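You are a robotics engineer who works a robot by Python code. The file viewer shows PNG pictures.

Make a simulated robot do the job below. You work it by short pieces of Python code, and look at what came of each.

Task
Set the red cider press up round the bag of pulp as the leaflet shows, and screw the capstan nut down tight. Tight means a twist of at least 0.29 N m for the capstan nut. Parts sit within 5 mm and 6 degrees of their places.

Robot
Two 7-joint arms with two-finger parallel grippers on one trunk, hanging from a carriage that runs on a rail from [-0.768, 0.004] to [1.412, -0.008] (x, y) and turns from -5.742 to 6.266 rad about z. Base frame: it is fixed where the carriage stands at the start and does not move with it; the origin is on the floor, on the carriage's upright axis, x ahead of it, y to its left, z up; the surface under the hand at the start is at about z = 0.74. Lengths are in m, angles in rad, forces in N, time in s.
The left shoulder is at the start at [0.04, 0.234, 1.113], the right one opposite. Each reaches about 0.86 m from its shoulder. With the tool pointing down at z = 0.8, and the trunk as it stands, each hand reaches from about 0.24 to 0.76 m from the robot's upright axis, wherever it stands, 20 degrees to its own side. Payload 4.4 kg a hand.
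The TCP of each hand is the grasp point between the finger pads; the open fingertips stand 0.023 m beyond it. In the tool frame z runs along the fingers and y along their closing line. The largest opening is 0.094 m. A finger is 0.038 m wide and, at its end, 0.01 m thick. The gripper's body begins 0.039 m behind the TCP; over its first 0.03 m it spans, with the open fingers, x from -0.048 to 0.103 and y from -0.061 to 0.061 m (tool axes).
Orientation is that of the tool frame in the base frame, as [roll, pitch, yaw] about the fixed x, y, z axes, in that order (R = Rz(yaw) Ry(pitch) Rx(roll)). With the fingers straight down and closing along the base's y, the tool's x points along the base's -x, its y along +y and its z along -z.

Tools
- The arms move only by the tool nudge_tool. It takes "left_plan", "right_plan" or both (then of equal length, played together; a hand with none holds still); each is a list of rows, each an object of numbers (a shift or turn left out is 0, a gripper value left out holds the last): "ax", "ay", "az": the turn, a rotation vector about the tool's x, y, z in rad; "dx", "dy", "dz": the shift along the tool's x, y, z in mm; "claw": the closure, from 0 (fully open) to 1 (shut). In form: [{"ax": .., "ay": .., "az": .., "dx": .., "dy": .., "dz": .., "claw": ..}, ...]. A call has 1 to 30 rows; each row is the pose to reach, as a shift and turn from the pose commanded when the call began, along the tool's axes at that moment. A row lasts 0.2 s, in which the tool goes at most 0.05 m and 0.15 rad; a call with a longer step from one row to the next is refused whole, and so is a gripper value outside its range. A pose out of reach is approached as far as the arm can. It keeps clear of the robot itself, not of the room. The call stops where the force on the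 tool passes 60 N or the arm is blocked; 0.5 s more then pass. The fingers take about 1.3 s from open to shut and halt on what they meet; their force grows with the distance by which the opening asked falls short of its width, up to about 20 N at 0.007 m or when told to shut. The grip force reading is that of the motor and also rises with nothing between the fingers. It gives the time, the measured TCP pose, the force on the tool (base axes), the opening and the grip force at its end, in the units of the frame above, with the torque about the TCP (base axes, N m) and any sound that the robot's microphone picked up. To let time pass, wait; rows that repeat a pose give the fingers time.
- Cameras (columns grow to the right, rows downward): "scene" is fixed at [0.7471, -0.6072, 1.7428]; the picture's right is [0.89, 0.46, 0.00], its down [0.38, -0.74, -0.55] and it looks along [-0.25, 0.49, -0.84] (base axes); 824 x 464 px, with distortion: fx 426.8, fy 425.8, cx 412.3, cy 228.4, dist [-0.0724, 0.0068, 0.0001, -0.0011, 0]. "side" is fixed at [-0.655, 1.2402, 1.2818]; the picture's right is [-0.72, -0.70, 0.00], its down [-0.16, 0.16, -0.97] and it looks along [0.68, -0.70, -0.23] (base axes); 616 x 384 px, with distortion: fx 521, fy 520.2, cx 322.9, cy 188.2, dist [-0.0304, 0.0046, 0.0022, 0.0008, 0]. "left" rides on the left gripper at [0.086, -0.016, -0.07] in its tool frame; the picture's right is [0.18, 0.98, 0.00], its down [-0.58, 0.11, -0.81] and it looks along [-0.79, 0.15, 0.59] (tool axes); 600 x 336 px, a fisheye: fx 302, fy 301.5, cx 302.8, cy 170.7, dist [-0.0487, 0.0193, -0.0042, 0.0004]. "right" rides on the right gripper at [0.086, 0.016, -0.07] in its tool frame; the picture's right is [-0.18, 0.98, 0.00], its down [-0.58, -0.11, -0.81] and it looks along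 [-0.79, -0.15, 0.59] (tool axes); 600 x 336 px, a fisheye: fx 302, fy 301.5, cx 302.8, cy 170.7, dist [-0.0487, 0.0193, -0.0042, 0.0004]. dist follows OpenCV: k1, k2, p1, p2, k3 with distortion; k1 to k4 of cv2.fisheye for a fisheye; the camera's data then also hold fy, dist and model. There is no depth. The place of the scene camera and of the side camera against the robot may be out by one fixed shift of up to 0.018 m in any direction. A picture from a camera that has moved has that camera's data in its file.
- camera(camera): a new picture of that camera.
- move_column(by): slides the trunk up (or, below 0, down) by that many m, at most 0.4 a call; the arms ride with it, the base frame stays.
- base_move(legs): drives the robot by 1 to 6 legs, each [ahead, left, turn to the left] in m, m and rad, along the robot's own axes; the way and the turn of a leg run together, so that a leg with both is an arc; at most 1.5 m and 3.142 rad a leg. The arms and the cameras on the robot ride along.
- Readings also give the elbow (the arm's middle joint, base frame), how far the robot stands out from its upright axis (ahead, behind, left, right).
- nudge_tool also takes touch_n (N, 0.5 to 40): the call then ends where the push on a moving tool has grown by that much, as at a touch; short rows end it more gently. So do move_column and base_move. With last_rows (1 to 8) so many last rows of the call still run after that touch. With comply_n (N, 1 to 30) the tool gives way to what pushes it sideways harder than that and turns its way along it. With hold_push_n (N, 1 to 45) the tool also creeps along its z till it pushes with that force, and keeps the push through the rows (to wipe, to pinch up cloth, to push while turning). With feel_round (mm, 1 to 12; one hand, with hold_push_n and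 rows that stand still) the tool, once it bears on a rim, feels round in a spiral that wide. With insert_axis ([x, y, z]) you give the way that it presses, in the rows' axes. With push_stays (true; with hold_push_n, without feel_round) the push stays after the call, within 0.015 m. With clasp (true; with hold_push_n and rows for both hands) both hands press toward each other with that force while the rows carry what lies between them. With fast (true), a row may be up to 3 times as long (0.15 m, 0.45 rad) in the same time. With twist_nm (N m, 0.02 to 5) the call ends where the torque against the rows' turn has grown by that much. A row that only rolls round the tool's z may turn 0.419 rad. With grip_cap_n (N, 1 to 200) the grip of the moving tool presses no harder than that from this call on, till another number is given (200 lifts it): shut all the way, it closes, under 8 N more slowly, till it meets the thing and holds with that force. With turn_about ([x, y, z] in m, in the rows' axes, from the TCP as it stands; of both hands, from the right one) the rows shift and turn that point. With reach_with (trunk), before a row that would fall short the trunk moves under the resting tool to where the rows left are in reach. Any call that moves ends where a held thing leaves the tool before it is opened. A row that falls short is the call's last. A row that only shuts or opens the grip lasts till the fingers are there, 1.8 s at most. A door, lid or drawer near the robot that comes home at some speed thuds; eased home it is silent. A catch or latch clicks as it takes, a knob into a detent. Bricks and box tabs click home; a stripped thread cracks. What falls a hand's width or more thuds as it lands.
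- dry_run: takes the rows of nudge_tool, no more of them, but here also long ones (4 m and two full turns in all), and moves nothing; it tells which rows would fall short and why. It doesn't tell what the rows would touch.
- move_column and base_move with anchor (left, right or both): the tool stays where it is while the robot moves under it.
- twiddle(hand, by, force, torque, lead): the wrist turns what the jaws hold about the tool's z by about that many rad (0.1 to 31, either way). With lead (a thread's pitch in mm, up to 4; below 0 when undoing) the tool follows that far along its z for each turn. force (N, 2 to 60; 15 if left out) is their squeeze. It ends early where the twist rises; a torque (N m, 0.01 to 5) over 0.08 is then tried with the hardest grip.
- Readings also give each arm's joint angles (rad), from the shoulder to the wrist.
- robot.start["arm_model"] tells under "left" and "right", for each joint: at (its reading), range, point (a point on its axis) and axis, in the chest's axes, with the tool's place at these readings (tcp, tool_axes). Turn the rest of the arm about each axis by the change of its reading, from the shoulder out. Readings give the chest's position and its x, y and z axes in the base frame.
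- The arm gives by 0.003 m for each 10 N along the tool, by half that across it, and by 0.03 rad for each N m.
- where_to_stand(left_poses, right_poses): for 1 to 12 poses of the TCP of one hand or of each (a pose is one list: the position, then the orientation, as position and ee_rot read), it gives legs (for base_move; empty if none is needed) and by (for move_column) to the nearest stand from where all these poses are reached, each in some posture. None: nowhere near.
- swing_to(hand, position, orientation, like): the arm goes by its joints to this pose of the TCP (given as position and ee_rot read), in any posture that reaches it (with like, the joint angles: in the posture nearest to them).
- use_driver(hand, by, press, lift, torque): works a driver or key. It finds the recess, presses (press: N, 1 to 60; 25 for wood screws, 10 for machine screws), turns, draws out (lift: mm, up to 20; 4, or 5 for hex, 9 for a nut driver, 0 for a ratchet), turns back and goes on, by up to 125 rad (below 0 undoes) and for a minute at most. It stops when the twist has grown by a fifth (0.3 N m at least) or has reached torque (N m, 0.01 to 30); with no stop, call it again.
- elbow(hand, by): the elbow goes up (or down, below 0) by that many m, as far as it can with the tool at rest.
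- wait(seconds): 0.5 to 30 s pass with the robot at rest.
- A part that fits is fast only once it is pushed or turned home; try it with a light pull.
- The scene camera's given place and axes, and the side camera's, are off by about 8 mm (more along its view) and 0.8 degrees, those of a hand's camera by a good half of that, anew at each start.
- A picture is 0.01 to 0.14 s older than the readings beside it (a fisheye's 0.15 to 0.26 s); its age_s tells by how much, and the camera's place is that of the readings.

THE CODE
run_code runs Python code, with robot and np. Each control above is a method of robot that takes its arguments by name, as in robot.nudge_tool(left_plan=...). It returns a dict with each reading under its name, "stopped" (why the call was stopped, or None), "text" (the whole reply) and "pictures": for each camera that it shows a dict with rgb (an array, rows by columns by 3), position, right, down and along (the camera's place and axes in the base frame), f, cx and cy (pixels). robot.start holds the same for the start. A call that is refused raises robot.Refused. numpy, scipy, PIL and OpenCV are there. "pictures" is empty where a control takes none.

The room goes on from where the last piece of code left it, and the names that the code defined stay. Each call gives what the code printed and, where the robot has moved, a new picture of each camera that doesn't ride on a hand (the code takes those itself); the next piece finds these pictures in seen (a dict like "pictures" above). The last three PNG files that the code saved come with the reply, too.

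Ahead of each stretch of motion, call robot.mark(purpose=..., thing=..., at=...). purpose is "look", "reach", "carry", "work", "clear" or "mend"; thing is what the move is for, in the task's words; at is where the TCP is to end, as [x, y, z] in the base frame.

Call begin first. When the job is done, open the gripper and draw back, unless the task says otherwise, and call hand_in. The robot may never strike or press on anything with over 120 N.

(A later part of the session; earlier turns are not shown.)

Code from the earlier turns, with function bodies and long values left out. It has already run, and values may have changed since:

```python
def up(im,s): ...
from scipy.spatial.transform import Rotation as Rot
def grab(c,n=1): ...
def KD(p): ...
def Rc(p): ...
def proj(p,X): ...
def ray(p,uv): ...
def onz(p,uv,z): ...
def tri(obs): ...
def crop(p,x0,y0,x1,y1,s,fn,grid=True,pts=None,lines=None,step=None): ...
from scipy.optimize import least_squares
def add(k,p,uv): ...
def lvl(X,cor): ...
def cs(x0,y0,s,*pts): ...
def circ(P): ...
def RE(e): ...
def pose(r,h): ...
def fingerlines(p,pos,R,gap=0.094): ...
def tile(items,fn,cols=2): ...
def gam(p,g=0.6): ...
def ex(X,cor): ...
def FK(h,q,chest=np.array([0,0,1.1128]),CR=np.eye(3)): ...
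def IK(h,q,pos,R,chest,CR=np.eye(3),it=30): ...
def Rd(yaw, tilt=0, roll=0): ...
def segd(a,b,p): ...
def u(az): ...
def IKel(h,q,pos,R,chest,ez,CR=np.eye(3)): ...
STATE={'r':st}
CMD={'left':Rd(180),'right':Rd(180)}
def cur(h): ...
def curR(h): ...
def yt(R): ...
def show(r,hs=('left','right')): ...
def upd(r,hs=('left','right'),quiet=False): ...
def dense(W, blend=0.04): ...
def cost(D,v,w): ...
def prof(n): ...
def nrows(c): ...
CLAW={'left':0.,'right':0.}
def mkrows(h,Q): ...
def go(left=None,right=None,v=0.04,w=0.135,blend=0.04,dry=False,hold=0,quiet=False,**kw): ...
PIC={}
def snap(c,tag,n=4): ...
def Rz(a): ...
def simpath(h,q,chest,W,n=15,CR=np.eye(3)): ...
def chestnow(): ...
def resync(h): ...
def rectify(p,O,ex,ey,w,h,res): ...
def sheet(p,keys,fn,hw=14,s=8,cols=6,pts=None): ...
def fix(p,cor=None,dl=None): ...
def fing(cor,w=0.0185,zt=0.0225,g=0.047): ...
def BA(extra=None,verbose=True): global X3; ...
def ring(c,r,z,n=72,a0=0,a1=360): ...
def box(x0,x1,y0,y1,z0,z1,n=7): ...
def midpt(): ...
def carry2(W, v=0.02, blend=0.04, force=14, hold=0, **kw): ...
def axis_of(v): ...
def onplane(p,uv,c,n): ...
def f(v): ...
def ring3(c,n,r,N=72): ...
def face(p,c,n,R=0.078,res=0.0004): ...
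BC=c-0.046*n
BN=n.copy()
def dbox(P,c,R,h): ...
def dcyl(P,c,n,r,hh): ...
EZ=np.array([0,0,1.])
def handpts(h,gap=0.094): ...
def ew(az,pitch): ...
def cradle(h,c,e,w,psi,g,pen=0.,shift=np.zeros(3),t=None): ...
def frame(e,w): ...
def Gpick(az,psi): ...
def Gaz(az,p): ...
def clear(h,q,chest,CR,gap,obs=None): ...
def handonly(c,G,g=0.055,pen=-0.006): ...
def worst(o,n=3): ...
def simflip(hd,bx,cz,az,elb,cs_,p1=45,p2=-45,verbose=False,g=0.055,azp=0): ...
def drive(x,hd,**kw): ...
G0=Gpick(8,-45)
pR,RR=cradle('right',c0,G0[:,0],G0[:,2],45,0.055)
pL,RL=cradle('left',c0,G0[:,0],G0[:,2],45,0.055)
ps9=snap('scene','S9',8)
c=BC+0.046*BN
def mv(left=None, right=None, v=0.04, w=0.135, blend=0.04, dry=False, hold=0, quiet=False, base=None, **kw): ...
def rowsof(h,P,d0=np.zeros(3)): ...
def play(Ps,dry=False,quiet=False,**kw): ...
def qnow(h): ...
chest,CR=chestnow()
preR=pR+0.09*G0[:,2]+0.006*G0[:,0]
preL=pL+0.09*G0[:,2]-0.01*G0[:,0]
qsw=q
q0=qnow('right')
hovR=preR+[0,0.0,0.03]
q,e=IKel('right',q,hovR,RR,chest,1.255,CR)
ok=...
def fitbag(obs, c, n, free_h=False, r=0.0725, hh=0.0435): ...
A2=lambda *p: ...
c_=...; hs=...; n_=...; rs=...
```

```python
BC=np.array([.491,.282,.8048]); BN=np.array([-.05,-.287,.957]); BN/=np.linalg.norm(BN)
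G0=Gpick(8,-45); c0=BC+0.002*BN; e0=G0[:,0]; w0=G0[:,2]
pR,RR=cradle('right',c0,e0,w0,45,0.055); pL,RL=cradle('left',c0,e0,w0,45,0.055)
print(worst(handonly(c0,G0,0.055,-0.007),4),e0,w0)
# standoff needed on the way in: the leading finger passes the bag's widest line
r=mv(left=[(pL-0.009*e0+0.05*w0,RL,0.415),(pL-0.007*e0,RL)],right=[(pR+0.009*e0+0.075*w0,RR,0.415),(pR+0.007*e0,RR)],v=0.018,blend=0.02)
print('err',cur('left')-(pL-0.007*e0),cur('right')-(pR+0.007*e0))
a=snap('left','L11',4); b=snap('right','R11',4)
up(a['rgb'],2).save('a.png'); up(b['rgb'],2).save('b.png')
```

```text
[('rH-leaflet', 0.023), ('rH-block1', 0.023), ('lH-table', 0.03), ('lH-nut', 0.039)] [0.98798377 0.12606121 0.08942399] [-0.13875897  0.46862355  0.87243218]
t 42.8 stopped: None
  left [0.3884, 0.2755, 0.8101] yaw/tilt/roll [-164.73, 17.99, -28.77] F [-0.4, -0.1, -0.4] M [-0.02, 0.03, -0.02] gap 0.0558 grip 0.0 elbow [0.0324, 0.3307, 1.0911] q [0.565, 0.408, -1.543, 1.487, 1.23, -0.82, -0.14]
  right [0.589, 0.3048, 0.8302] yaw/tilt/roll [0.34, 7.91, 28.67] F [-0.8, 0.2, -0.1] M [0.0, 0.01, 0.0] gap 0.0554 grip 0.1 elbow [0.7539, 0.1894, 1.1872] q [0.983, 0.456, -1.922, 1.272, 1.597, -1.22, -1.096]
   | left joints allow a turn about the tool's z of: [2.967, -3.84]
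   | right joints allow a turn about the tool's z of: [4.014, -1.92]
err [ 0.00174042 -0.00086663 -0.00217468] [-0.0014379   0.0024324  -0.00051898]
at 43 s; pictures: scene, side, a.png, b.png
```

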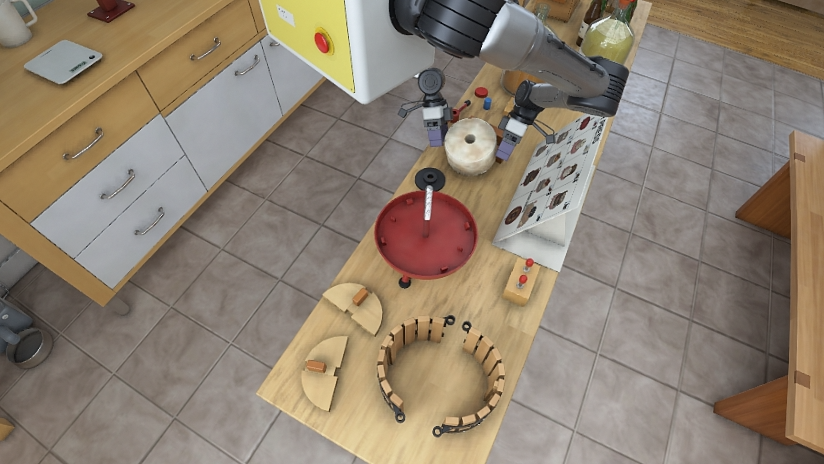

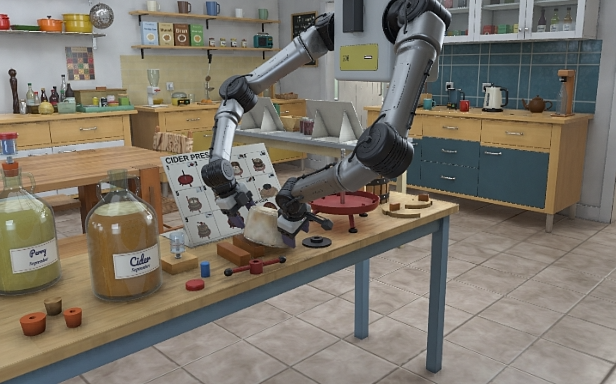

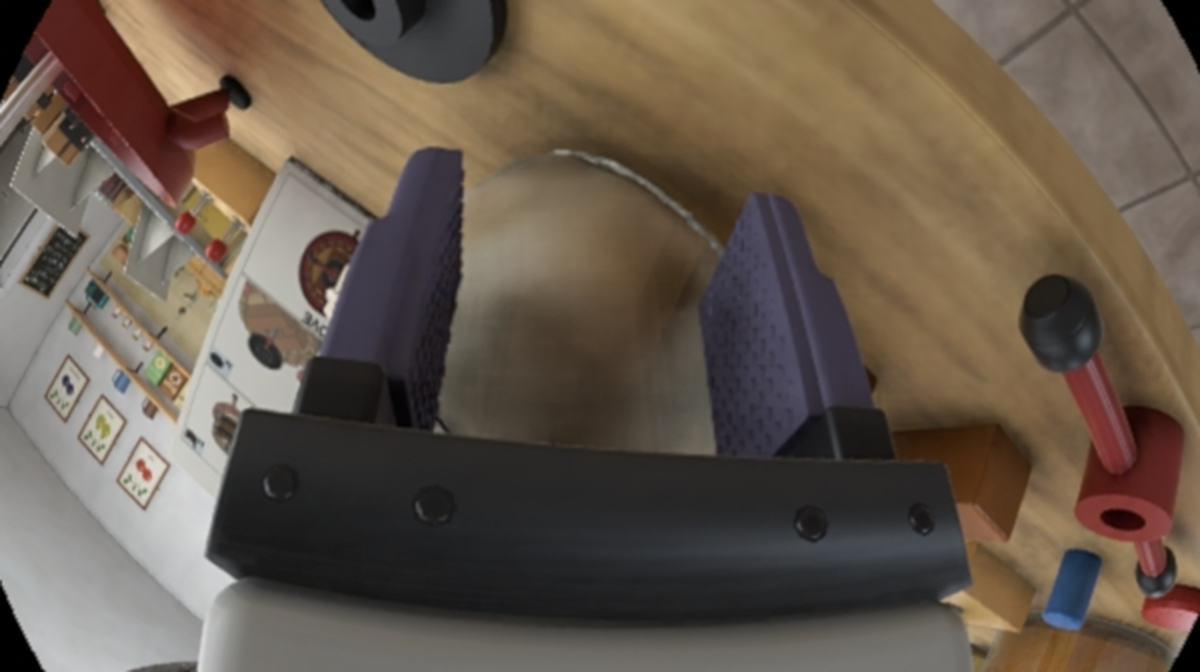

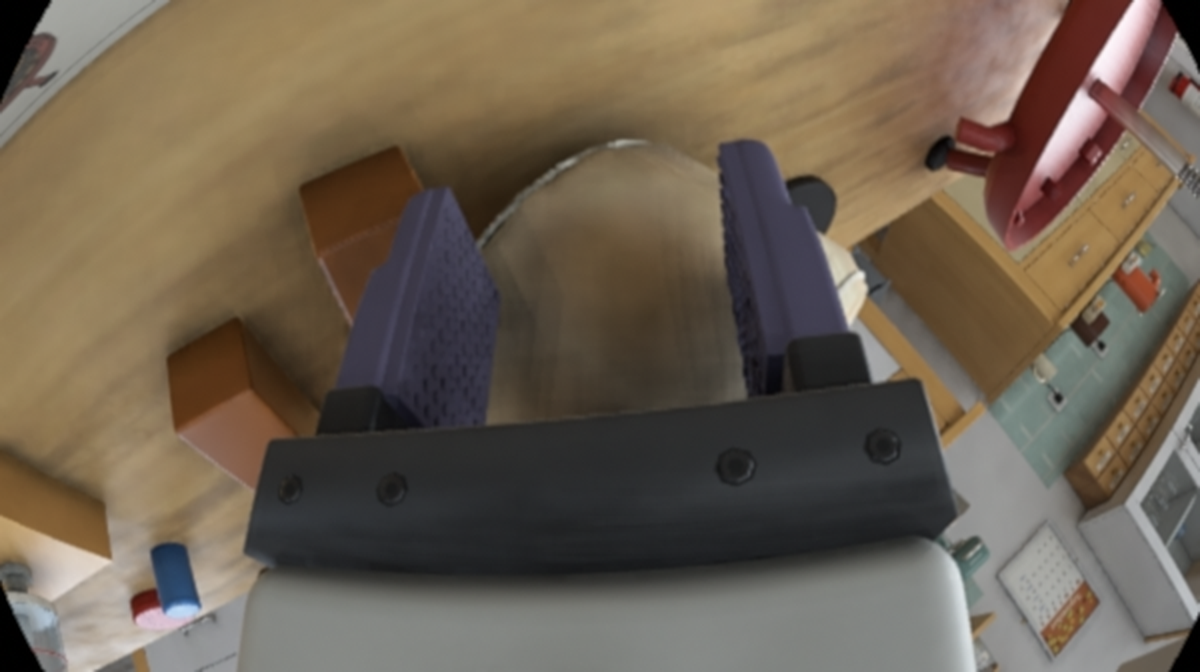

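```python
def rel(dl=None,dr=None,n=3,hold=2,**kw):
    Ps={}
    for h,d in (('left',dl),('right',dr)):
        if d is not None: Ps[h]=[(np.array(d,float)*s,CMD[h],CLAW[h]) for s in list(prof(n)[0])+[1]*hold]
    return play(Ps,**kw)
def meanF(h):
    r=STATE['r']; import re
    m=re.search(h+r'_mean force: (\[.*?\])',r['text']); return np.array(eval(m.group(1)) if m else r[h+'_ft_force'])
def sq(e):
    FL,FR=meanF('left'),meanF('right'); print('squeeze L %.1f R %.1f'%(-FL@e,FR@e),'sum',(FL+FR).round(1),'span %.4f'%((cur('right')-cur('left'))@e),'mid',((cur('left')+cur('right'))/2).round(4)); return (FR-FL)@e/2
tl=pL+0.003*e0; tr=pR-0.003*e0
r=rel(tl-cur('left'),tr-cur('right'),n=4); sq(e0)
```

```text
t 44.3 stopped: None
  left [0.3939, 0.2792, 0.8122] yaw/tilt/roll [-164.9, 17.7, -28.66] F [-5.5, -1.5, -1.1] M [0.05, 0.11, -0.01] gap 0.056 grip 0.5 elbow [0.0362, 0.3337, 1.0955] q [0.574, 0.4, -1.541, 1.484, 1.23, -0.834, -0.131]
  right [0.584, 0.3025, 0.8302] yaw/tilt/roll [-0.06, 7.56, 28.52] F [6.1, 2.3, 0.7] M [0.06, -0.12, -0.08] gap 0.0556 grip 0.8 elbow [0.7539, 0.1894, 1.1872] q [0.981, 0.456, -1.923, 1.295, 1.583, -1.213, -1.063]
   | left_mean force: [-5.5, -0.82, -1.27]
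   | right_mean force: [5.34, 2.43, 1.13]
   | left joints allow a turn about the tool's z of: [2.967, -3.84]
   | right joints allow a turn about the tool's z of: [4.014, -1.92]
squeeze L 5.7 R 5.7 sum [-0.2  1.6 -0.1] span 0.1924 mid [0.489  0.2908 0.8212]
at 44 s; pictures: scene, side
```

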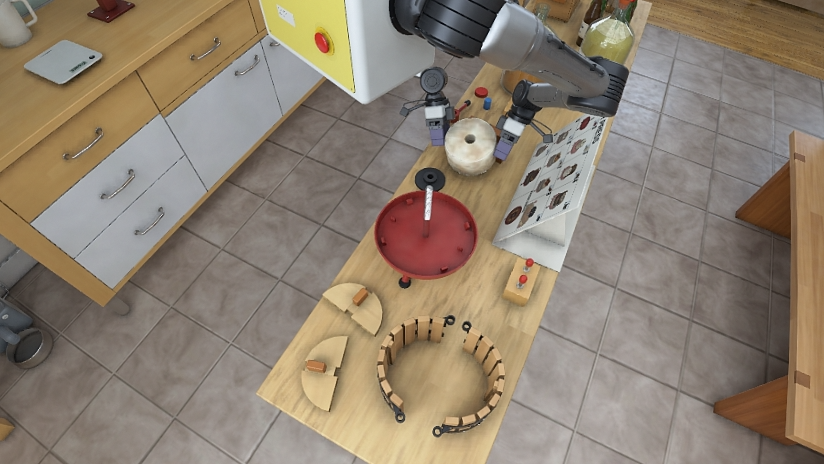

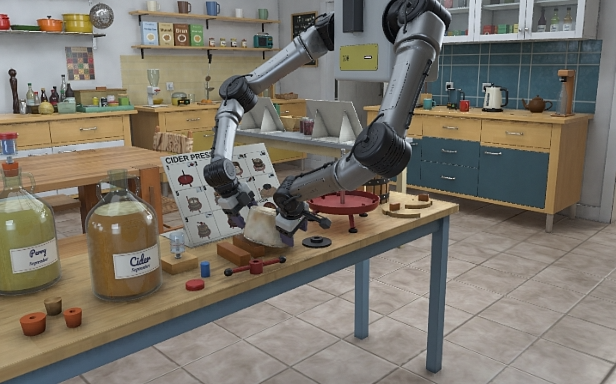

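```python
r=rel(0.007*e0,-0.007*e0,n=4); F=sq(e0)
if F<27:
    k=0.007/(F-5.7); d=min(0.008,(31-F)*k); r=rel(d*e0,-d*e0,n=3); F=sq(e0)
a=snap('left','L12',4); b=snap('right','R12',4)
up(a['rgb'],2).save('a.png'); up(b['rgb'],2).save('b.png')
```

```text
t 45.6 stopped: None
  left [0.3936, 0.28, 0.8134] yaw/tilt/roll [-165.47, 17.3, -28.89] F [-20.3, -3.7, 0.8] M [0.01, 0.02, -0.26] gap 0.0565 grip 2.3 elbow [0.0421, 0.3323, 1.0908] q [0.578, 0.394, -1.541, 1.478, 1.237, -0.843, -0.138]
  right [0.5836, 0.3028, 0.8302] yaw/tilt/roll [0.29, 6.99, 28.45] F [17.8, 3.5, 2.4] M [0.14, -0.29, 0.13] gap 0.0564 grip 1.6 elbow [0.7537, 0.1878, 1.1892] q [0.983, 0.452, -1.927, 1.297, 1.573, -1.218, -1.052]
   | left_mean force: [-20.59, -4.11, 0.8]
   | right_mean force: [18.55, 4.7, 2.25]
   | left joints allow a turn about the tool's z of: [2.967, -3.84]
   | right joints allow a turn about the tool's z of: [4.014, -1.92]
squeeze L 20.8 R 19.1 sum [-2.   0.6  3. ] span 0.1921 mid [0.4886 0.2914 0.8218]
t 46.7 stopped: None
  left [0.3938, 0.2804, 0.8135] yaw/tilt/roll [-165.76, 17.19, -28.8] F [-30.4, -4.9, 1.5] M [0.07, -0.06, -0.4] gap 0.0574 grip 2.9 elbow [0.04, 0.3323, 1.0909] q [0.579, 0.393, -1.543, 1.475, 1.241, -0.85, -0.143]
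  right [0.5817, 0.3031, 0.8308] yaw/tilt/roll [0.57, 6.47, 28.37] F [29.3, 5.6, 5.7] M [0.12, -0.4, 0.31] gap 0.0567 grip 3.1 elbow [0.7525, 0.189, 1.1889] q [0.984, 0.449, -1.929, 1.299, 1.564, -1.222, -1.045]
   | left_mean force: [-30.94, -5.33, 0.99]
   | right_mean force: [29.13, 5.4, 5.13]
   | left joints allow a turn about the tool's z of: [2.967, -3.84]
   | right joints allow a turn about the tool's z of: [4.014, -1.92]
squeeze L 31.2 R 29.9 sum [-1.8  0.1  6.1] span 0.1901 mid [0.4878 0.2917 0.8222]
at 47 s; pictures: scene, side, a.png, b.png
```

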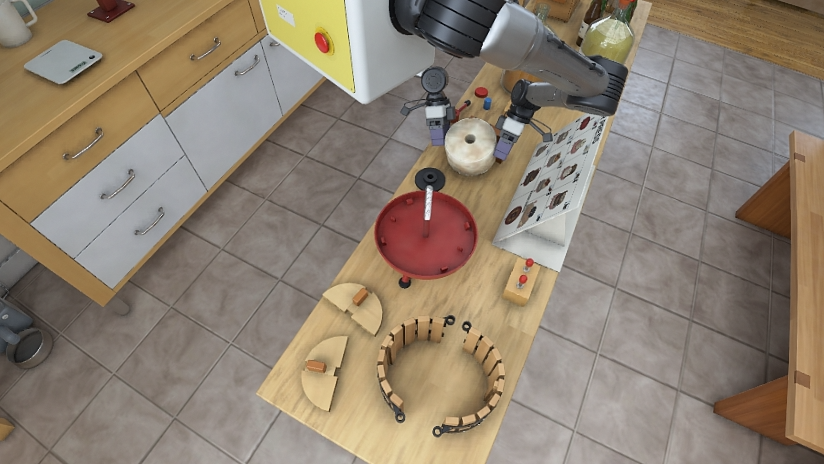

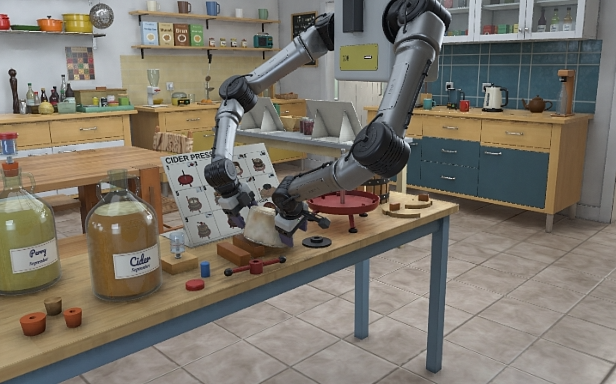

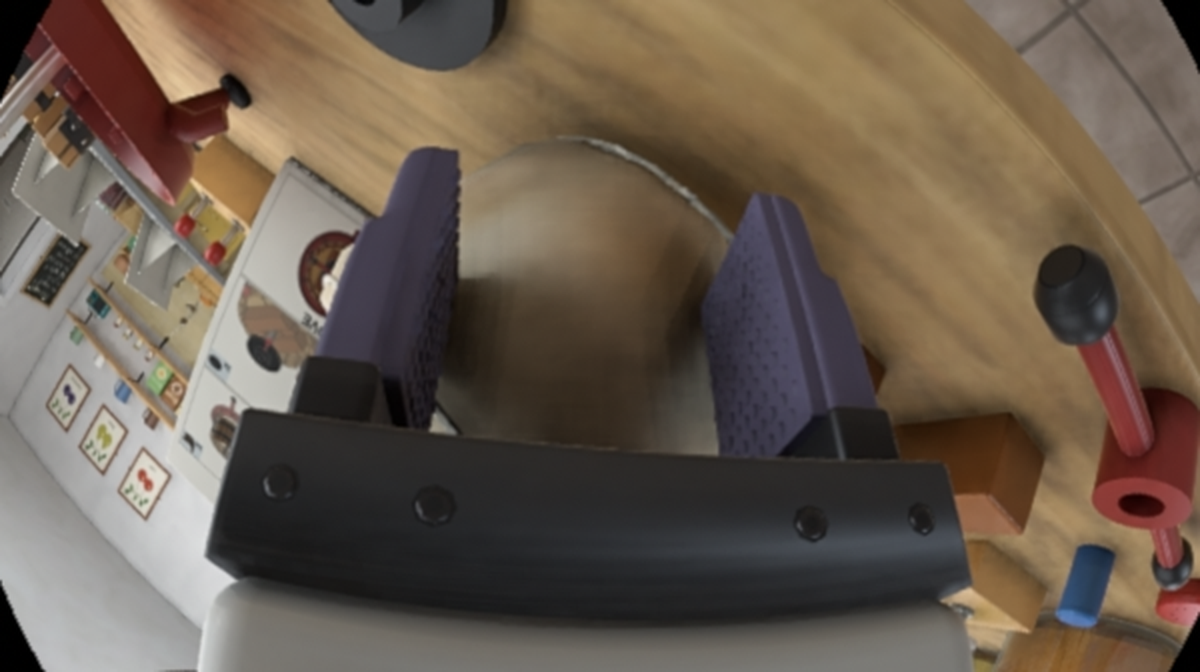

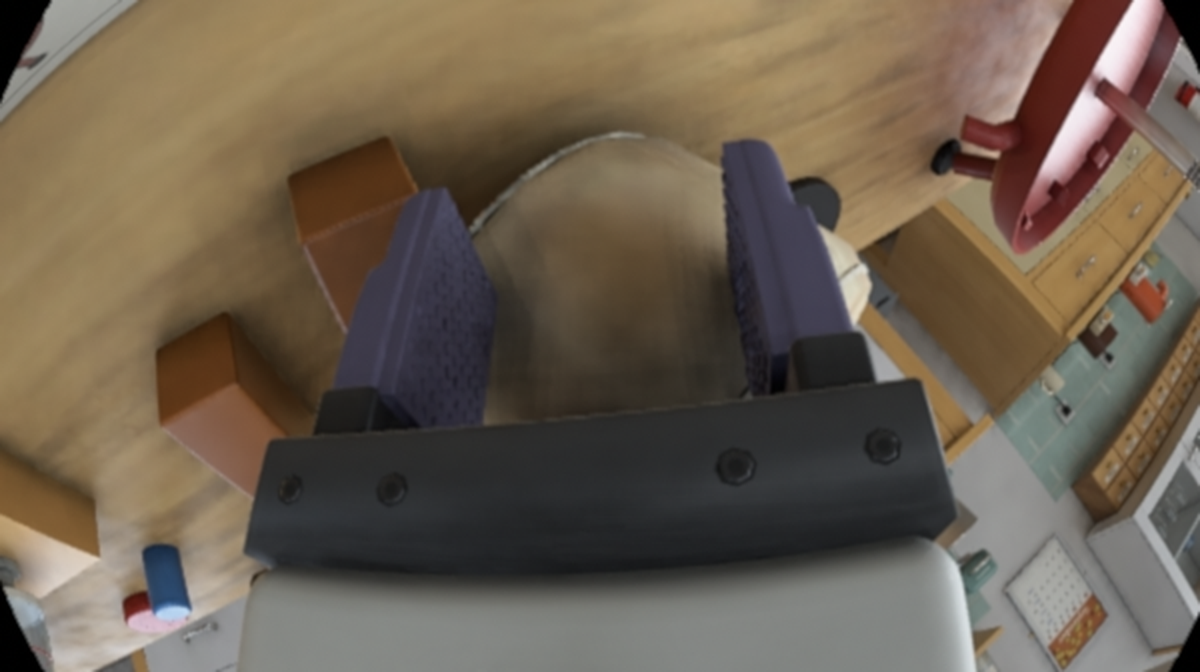

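```python
PEN=0.003+0.007+d
HOLD={'c':BC.copy(),'G':G0.copy(),'off':{'left':G0.T@(pL+PEN*e0-BC),'right':G0.T@(pR-PEN*e0-BC)}}
def rigid(W,v=0.008,w=0.06,dry=False,hold=2,blend=0.015,sqz=0.,**kw):
    c,G=HOLD['c'],HOLD['G']; full=[np.zeros(6)]
    for c1,G1 in W: full.append(np.r_[np.array(c1)-c,Rot.from_matrix((G if G1 is None else G1)@G.T).as_rotvec()])
    D=dense(full,blend); dd=np.diff(D,axis=0); cc=np.r_[0,np.cumsum(np.maximum(np.maximum(np.linalg.norm(dd[:,:3],axis=1)/v,np.linalg.norm(dd[:,3:],axis=1)/w),1e-6))]
    n=nrows(cc[-1]); s=prof(n)[0]; Q=np.array([np.interp(s*cc[-1],cc,D[:,k]) for k in range(6)]).T; Q=np.r_[Q,[Q[-1]]*hold] if hold else Q
    Ps={}; new={}
    for h,sg in (('left',1),('right',-1)):
        o=HOLD['off'][h]; new[h]=o+[sg*sqz,0,0]; Ps[h]=[]
        for i,q in enumerate(Q):
            Rq=Rot.from_rotvec(q[3:]).as_matrix(); oi=o+np.array([sg*sqz*min(1,(i+1)/2),0,0]); Ps[h].append((q[:3]+Rq@G@oi-G@o,Rq@CMD[h],CLAW[h]))
    r=play(Ps,dry,**kw)
    if not dry:
        HOLD['c']=c+Q[-1,:3]; HOLD['G']=Rot.from_rotvec(Q[-1,3:]).as_matrix()@G; HOLD['off']=new; sq(HOLD['G'][:,0])
        ch,CR=chestnow(); o={}
        for h in Ps: o.update(clear(h,qnow(h),ch,CR,0.055))
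        print('clear',worst(o,4))
    return r
def both(tag,n=3,box_=(150,40,450,240)):
    a=snap('left','L'+tag,n); b=snap('right','R'+tag,n); tile([(a,*box_,2.5),(b,*box_,2.5)],'a.png'); return a,b
r=rigid([(BC+[0,0,0.032],None)],v=0.006)
both('13');
```

```text
t 48.9 stopped: None
  left [0.3937, 0.2788, 0.8392] yaw/tilt/roll [-166.96, 16.5, -28.48] F [-30.3, -3.3, -9.7] M [0.24, 0.24, -1.01] gap 0.0546 grip 0.0 elbow [0.0336, 0.3471, 1.1009] q [0.627, 0.417, -1.562, 1.574, 1.218, -0.897, -0.059]
  right [0.5811, 0.3004, 0.8585] yaw/tilt/roll [1.89, 6.7, 28.58] F [30.0, 3.8, -4.0] M [0.11, -0.2, 1.0] gap 0.0548 grip 0.0 elbow [0.7675, 0.1885, 1.2018] q [1.028, 0.494, -1.922, 1.412, 1.557, -1.262, -1.005]
   | left_mean force: [-30.28, -3.15, -9.72]
   | right_mean force: [29.66, 3.83, -3.79]
   | left joints allow a turn about the tool's z of: [3.142, -3.665]
   | right joints allow a turn about the tool's z of: [4.014, -1.92]
squeeze L 31.2 R 29.4 sum [ -0.6   0.7 -13.5] span 0.1896 mid [0.4874 0.2896 0.8488]
clear [('rH-leaflet', 0.046), ('rH-block1', 0.049), ('lH-nut', 0.058), ('lH-table', 0.058)]
at 49 s; pictures: scene, side, a.png
```

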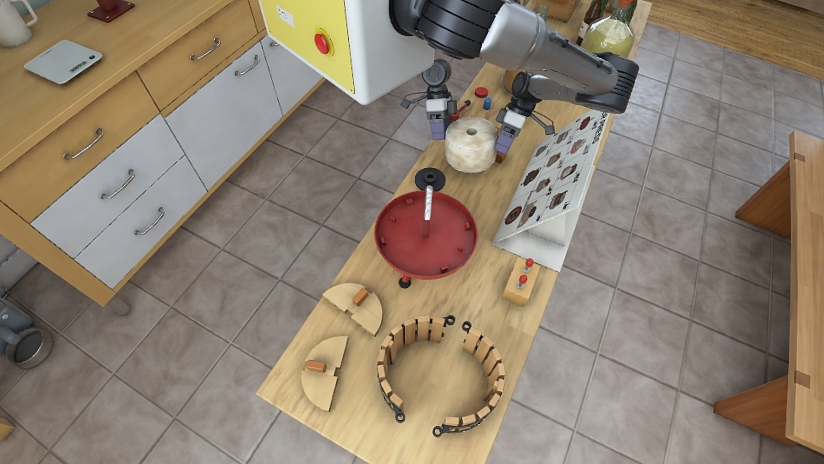

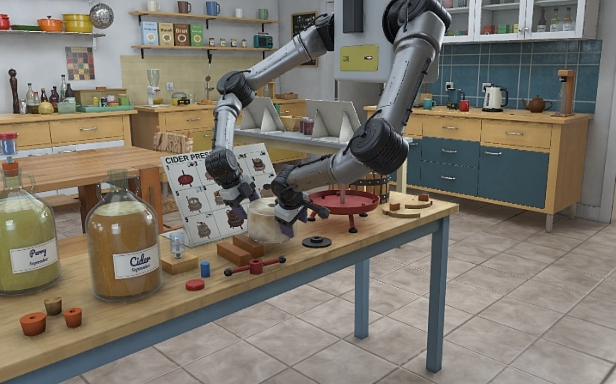

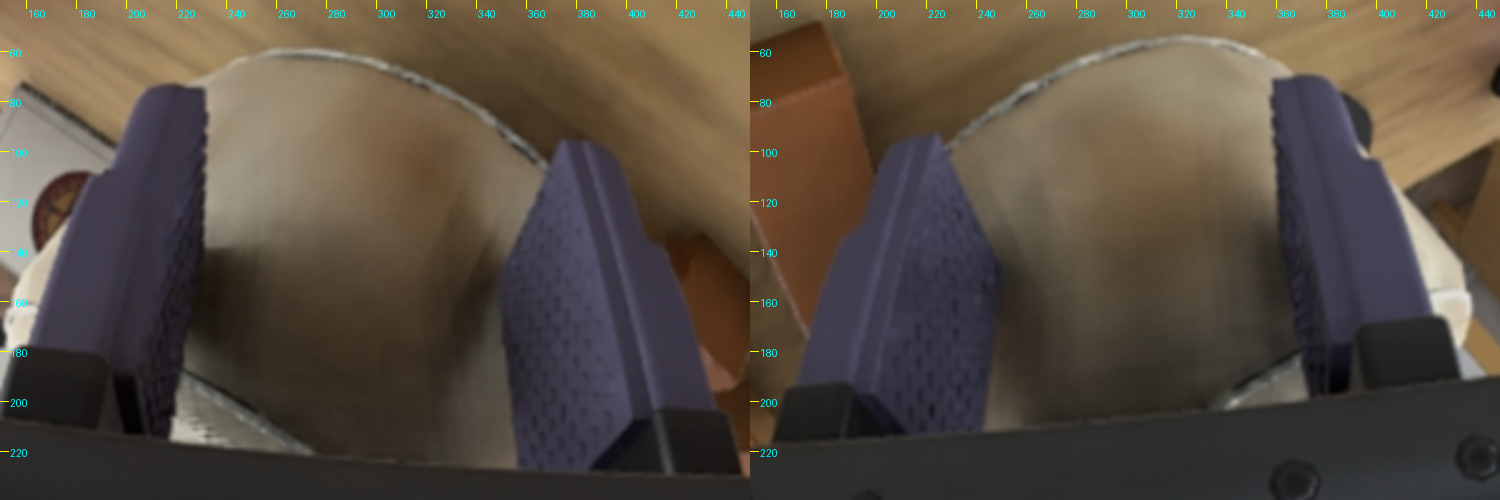

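```python
a=PIC['L13']; b=PIC['R13']; ps13=snap('scene','S13',6); pd13=snap('side','D13',6)
Lp=lambda *p:np.array(cs(150,40,2.5,*p)); Rp=lambda *p:np.array(cs(150,40,2.5,*[(x-750,y) for x,y in p]))
c_,n_,rs,hs=fitbag([(a,-1,Lp((260,56),(320,55),(400,74),(480,114),(540,163))),(a,1,Lp((190,375),(250,413),(310,452))),(b,-1,Rp((1260,60),(1190,39),(1100,55),(1020,96),(955,143))),(b,1,Rp((1295,358),(1230,402)))],BC+[0,0,.02],np.array([0,0.01,1.]),r=0.073,hh=0.0438)
print('tilt',np.degrees(np.arccos(n_[2])),'lowest',ring3(c_-0.046*n_,n_,0.074)[:,2].min())
tile([crop(p,*bb,sc,'t.jpg',lines=[proj(fix(p),ring3(c_+k*hs*n_,n_,rs)) for k in (1,-1)]) for p,bb,sc in ((ps13,(420,90,530,185),7),(pd13,(215,170,325,265),7))],'a.png')
crop(ps13,390,55,570,165,8,'b.png')
```

```text
centre [0.4947 0.2757 0.8239] axis [-0.1177  0.0264  0.9927] r,hh [0.0729 0.0432] rms 1.3
tilt 6.929130989362801 lowest 0.7693229114295688
at 49 s; pictures: a.png, b.png
```

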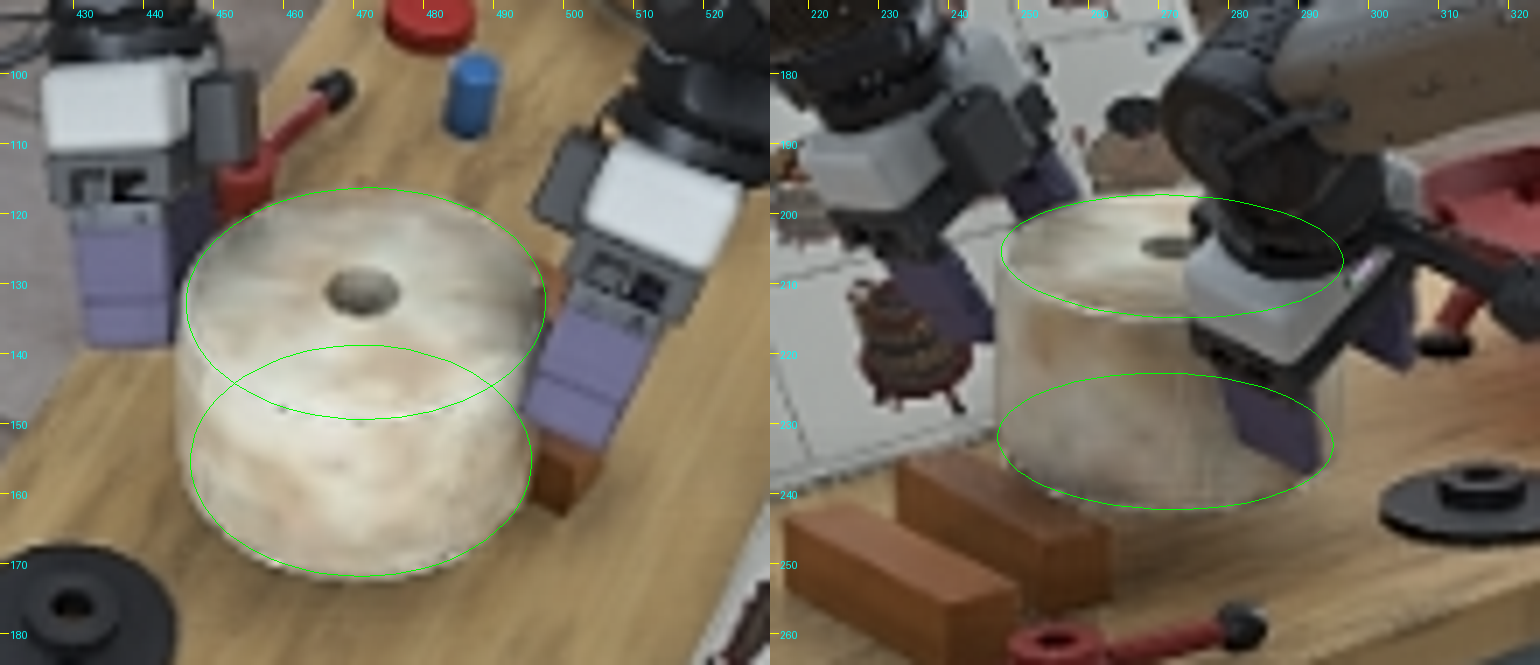

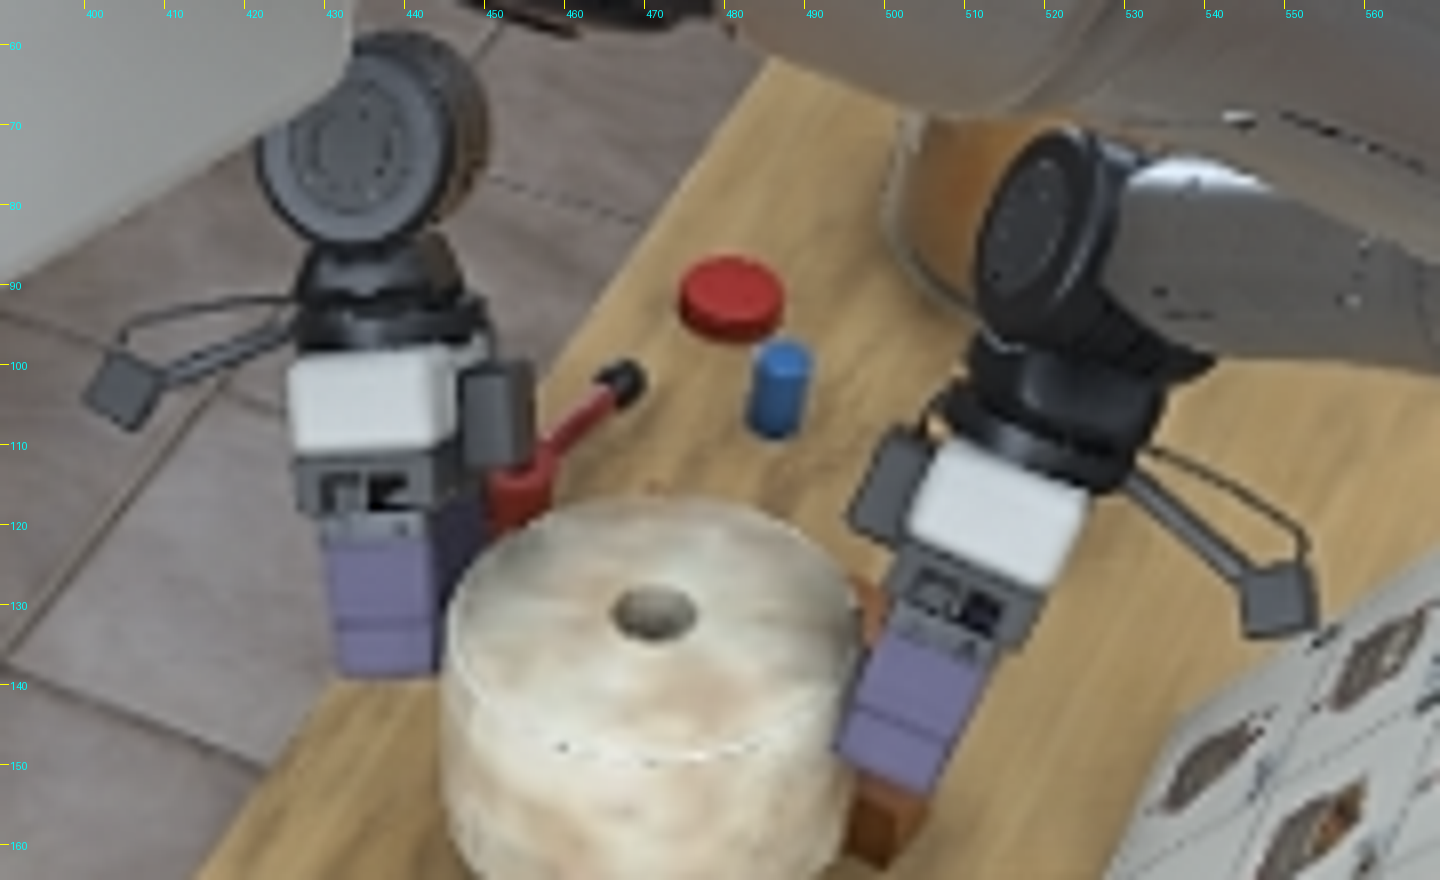

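```python
r=rigid([(BC+[-0.016,0.003,0.030],None),(BC+[-0.016,0.003,0.003],None)],v=0.005,blend=0.008)
both('14');
```

```text
t 51.3 stopped: None
  left [0.3791, 0.2798, 0.8119] yaw/tilt/roll [-166.44, 16.9, -28.47] F [-28.6, -6.9, -1.2] M [0.32, 0.11, -0.62] gap 0.057 grip 2.3 elbow [0.027, 0.3376, 1.096] q [0.59, 0.429, -1.559, 1.513, 1.237, -0.848, -0.14]
  right [0.5678, 0.3024, 0.8305] yaw/tilt/roll [0.97, 6.07, 28.45] F [29.8, 2.9, -2.3] M [0.37, -0.49, 0.42] gap 0.0566 grip 2.7 elbow [0.7457, 0.1953, 1.1832] q [0.988, 0.428, -1.934, 1.316, 1.553, -1.222, -1.007]
   | left_mean force: [-28.69, -7.06, -2.1]
   | right_mean force: [29.57, 2.46, -2.12]
   | left joints allow a turn about the tool's z of: [2.967, -3.84]
   | right joints allow a turn about the tool's z of: [4.014, -1.92]
squeeze L 29.4 R 29.3 sum [ 0.9 -4.6 -4.2] span 0.1909 mid [0.4734 0.2911 0.8212]
clear [('rH-block1', 0.02), ('lH-table', 0.032), ('lH-nut', 0.04), ('rH-leaflet', 0.045)]
at 51 s; pictures: scene, side, a.png
```

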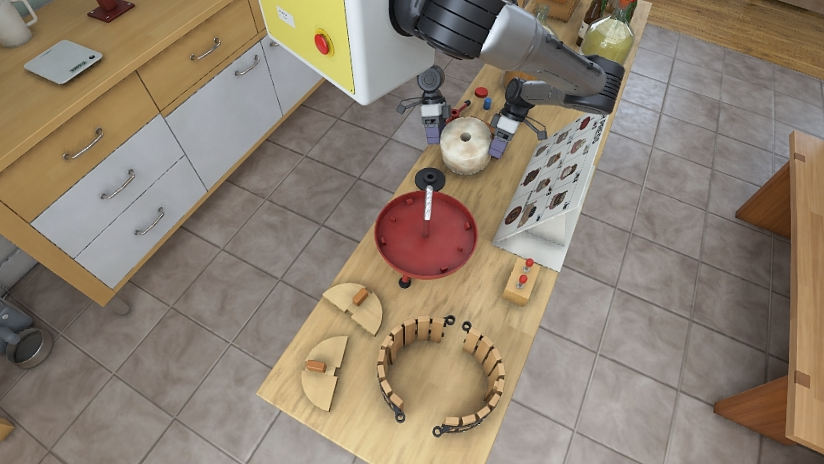

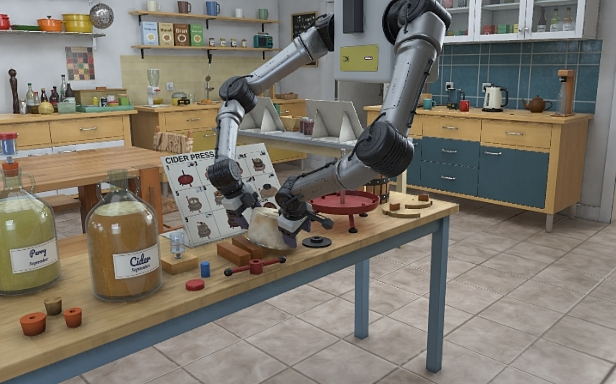

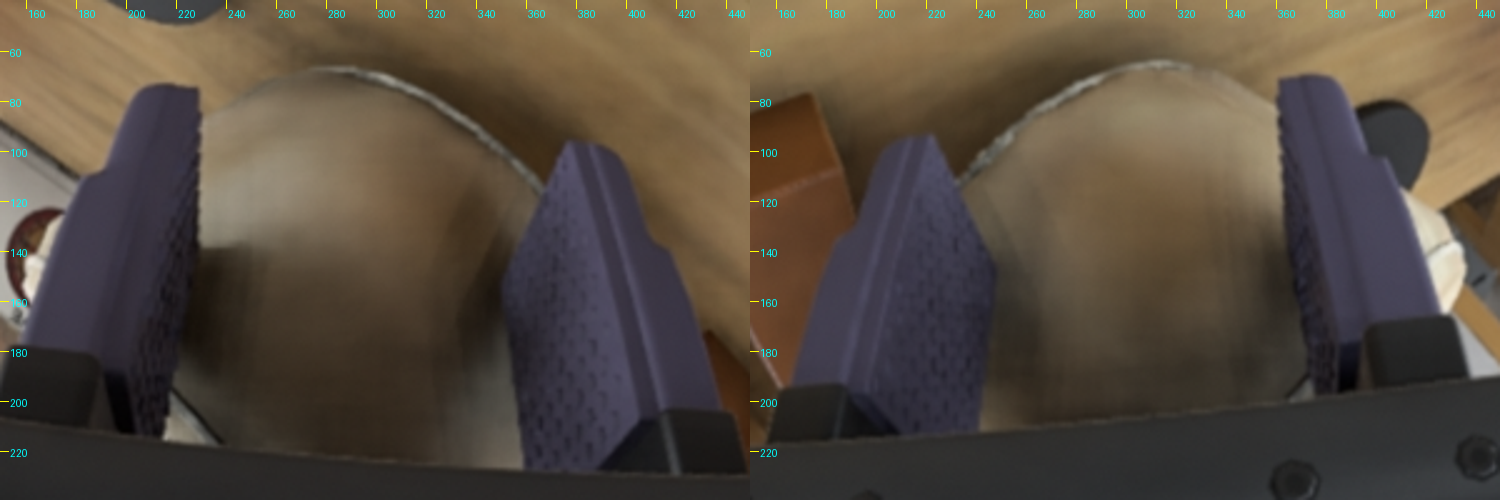

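```python
TILT={'left':18,'right':18}
BC=BC+[-0.016,0.002,-0.0005]
G1=Gpick(8,-32); e1=G1[:,0]; w1=G1[:,2]; E=0.023
qL,RL=cradle('left',BC-E*BN,e1,w1,0,0.0); qR,RR=cradle('right',BC-E*BN,e1,w1,0,0.0)
print(worst(handonly(BC-E*BN,G1,0.0,-0.009),4))
# commanded poses lie inside the measured ones by the squeeze
bL=HOLD['c']+HOLD['G']@HOLD['off']['left']; bR=HOLD['c']+HOLD['G']@HOLD['off']['right']
o=PEN+0.009
r=mv(left=[(bL-o*e0+[0,0,-0.002],None,0.415),(qL-0.009*e1,RL,1.0)],right=[(bR+o*e0+[0,0,-0.002],None,0.415),(qR+0.009*e1,RR,1.0)],base={'left':bL,'right':bR},v=0.006,blend=0.004,hold=1)
print('err',cur('left')-(qL-0.009*e1),cur('right')-(qR+0.009*e1))
a=snap('left','L15',4); b=snap('right','R15',4); ps15=snap('scene','S15',6); pd15=snap('side','D15',6)
tile([crop(p,130,20,470,240,2.2,'t.jpg',lines=[proj(fix(p),ring3(BC+k*hs*BN,BN,rs)) for k in (1,-1)]) for p in (a,b)],'a.png')
tile([crop(p,*bb,sc,'t.jpg',lines=[proj(fix(p),ring3(BC+k*hs*BN,BN,rs)) for k in (1,-1)]) for p,bb,sc in ((ps15,(415,95,525,190),7),(pd15,(215,175,325,270),7))],'b.png')
```

```text
[('rH-block1', 0.016), ('rH-leaflet', 0.016), ('lH-table', 0.018), ('lH-nut', 0.032)]
t 53.8 stopped: None
  left [0.3651, 0.2823, 0.7892] yaw/tilt/roll [-166.96, 22.46, -15.88] F [0.3, 0.0, 0.4] M [-0.01, -0.01, 0.01] gap 0.0002 grip 15.1 elbow [0.0117, 0.3178, 1.0873] q [0.515, 0.463, -1.566, 1.555, 0.841, -0.723, 0.07]
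  right [0.5803, 0.3079, 0.8063] yaw/tilt/roll [2.41, 12.09, 15.99] F [-0.5, 1.0, -0.1] M [0.0, 0.04, -0.03] gap 0.0 grip 15.4 elbow [0.7648, 0.169, 1.1813] q [0.939, 0.506, -1.908, 1.339, 1.473, -0.988, -1.094]
   | left joints allow a turn about the tool's z of: [4.538, -4.014]
   | right joints allow a turn about the tool's z of: [4.189, -1.92]
err [-0.00192639  0.00130885  0.00158406] [-0.00121258 -0.00045839 -0.00072942]
at 54 s; pictures: scene, side, a.png, b.png
```

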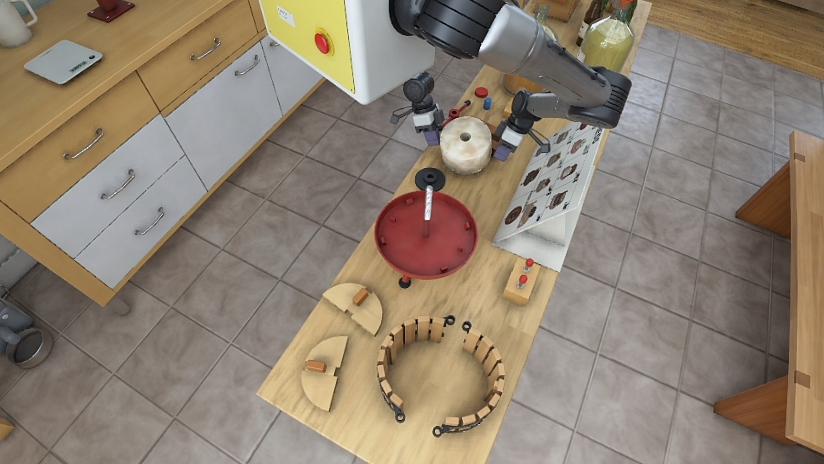

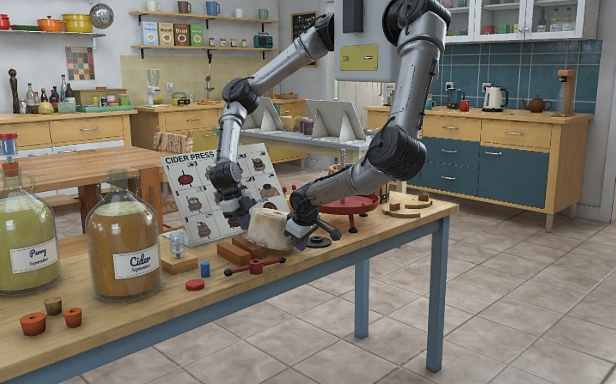

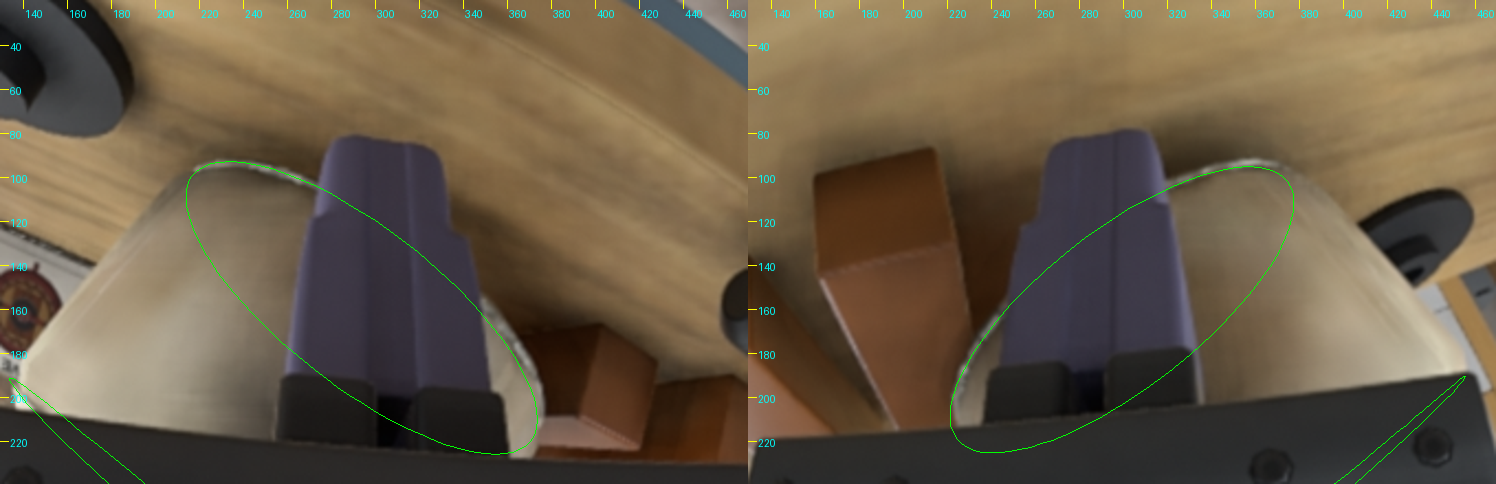

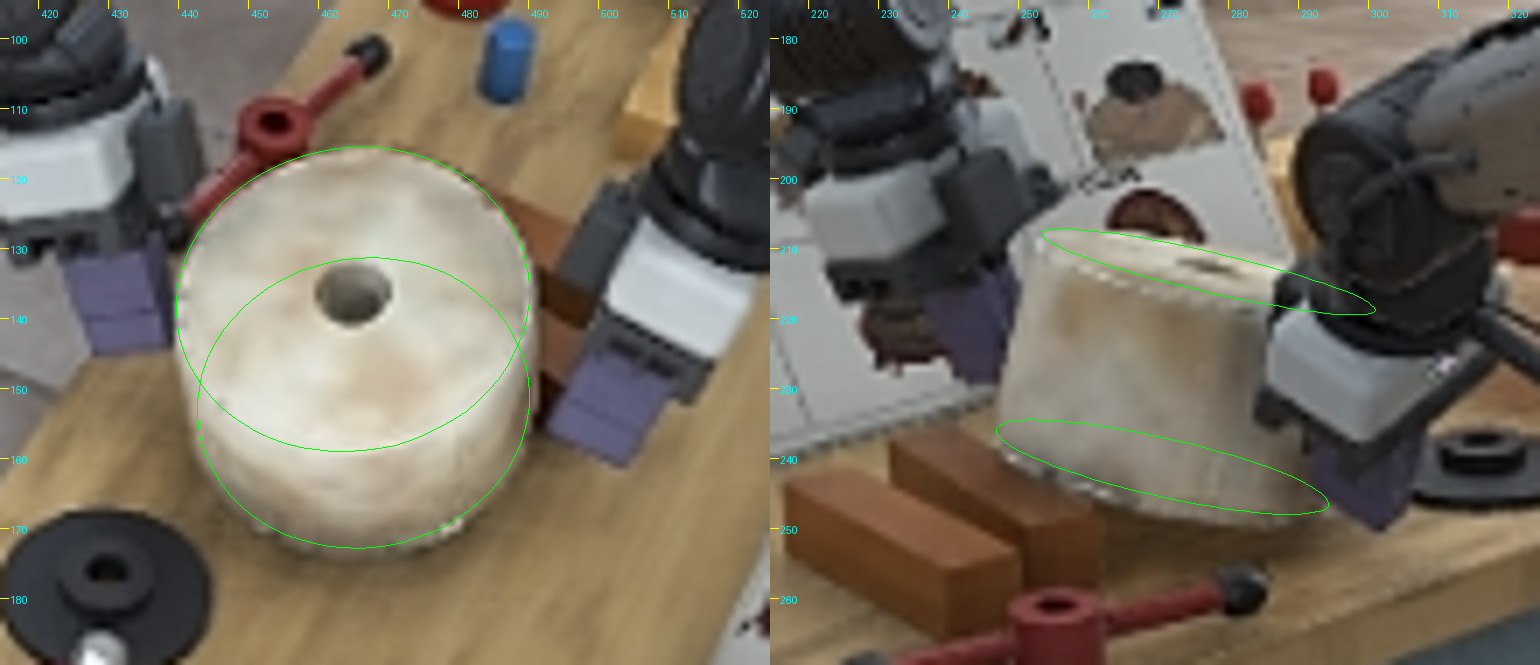

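```python
Lp=lambda *p:np.array(cs(130,20,2.2,*p)); Rp=lambda *p:np.array(cs(130,20,2.2,*[(x-748,y) for x,y in p]))
c_,n_,_,_=fitbag([(a,-1,Lp((200,167),(235,163),(280,170),(312,181),(485,300),(520,346),(541,400))),(b,-1,Rp((1275,163),(1250,160),(1210,167),(1172,181),(995,315),(965,358),(952,400))),
 (ps15,1,np.array(cs(415,95,7,(365,147),(260,172),(185,265),(185,360),(260,435),(350,450),(450,420),(525,330),(515,230),(440,165)))),
 (pd15,-1,np.array(cs(215,175,7,(1010-770,459),(1050-770,476),(1100-770,491)))),(pd15,1,np.array(cs(215,175,7,(1085-770,270),(1120-770,283))))],BC,BN,r=0.073,hh=0.0438)
print(BC,BN)
BC=(BC+2*c_)/3; BN=BN+2*n_; BN/=np.linalg.norm(BN)
e1=e1-BN*(e1@BN); e1/=np.linalg.norm(e1); Q0=BC-E*BN; print('pinch',Q0,e1)
K=np.array([-.0185,0,.0225])
def tip(h): return cur(h)+curR(h)@K
print(tip('left'),tip('right'))
dl=Q0-0.070*e1-tip('left'); dr=Q0+0.070*e1-tip('right'); print(dl,dr)
r=rel(dl,dr,n=4); F=sq(e1); print(tip('left')-Q0,tip('right')-Q0)
```

```text
centre [0.4763 0.2842 0.8031] axis [-0.0745 -0.2563  0.9637] r,hh [0.073  0.0438] rms 0.9
[0.475  0.284  0.8043] [-0.04998206 -0.28689702  0.95665662]
pinch [0.4774233  0.29024395 0.7813834 ] [0.98719503 0.12255916 0.102104  ]
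[0.39125768 0.28151997 0.77640674] [0.55797491 0.30061736 0.78906476]
[ 0.01706197  0.00014484 -0.00217062] [-0.01144796 -0.00179427 -0.00053408]
t 55.1 stopped: None
  left [0.3729, 0.282, 0.7826] yaw/tilt/roll [-167.07, 21.54, -15.72] F [-13.4, -0.3, -1.5] M [0.01, 0.2, -0.05] gap 0.0002 grip 16.0 elbow [0.0235, 0.3157, 1.0805] q [0.518, 0.429, -1.566, 1.513, 0.848, -0.731, 0.063]
  right [0.5736, 0.3059, 0.8055] yaw/tilt/roll [2.41, 11.8, 15.9] F [9.9, -1.1, 1.2] M [-0.05, -0.16, 0.08] gap 0.0 grip 15.5 elbow [0.7621, 0.168, 1.1785] q [0.934, 0.499, -1.909, 1.346, 1.456, -0.986, -1.07]
   | left_mean force: [-13.56, 0.57, -0.21]
   | right_mean force: [9.75, -0.63, 0.95]
   | left joints allow a turn about the tool's z of: [4.538, -3.84]
   | right joints allow a turn about the tool's z of: [4.014, -1.92]
squeeze L 13.3 R 9.6 sum [-3.8 -0.1  0.7] span 0.2034 mid [0.4732 0.294  0.794 ]
[-0.07858212 -0.00901527 -0.01201065] [0.0739336  0.00842008 0.00675616]
at 55 s; pictures: scene, side
```

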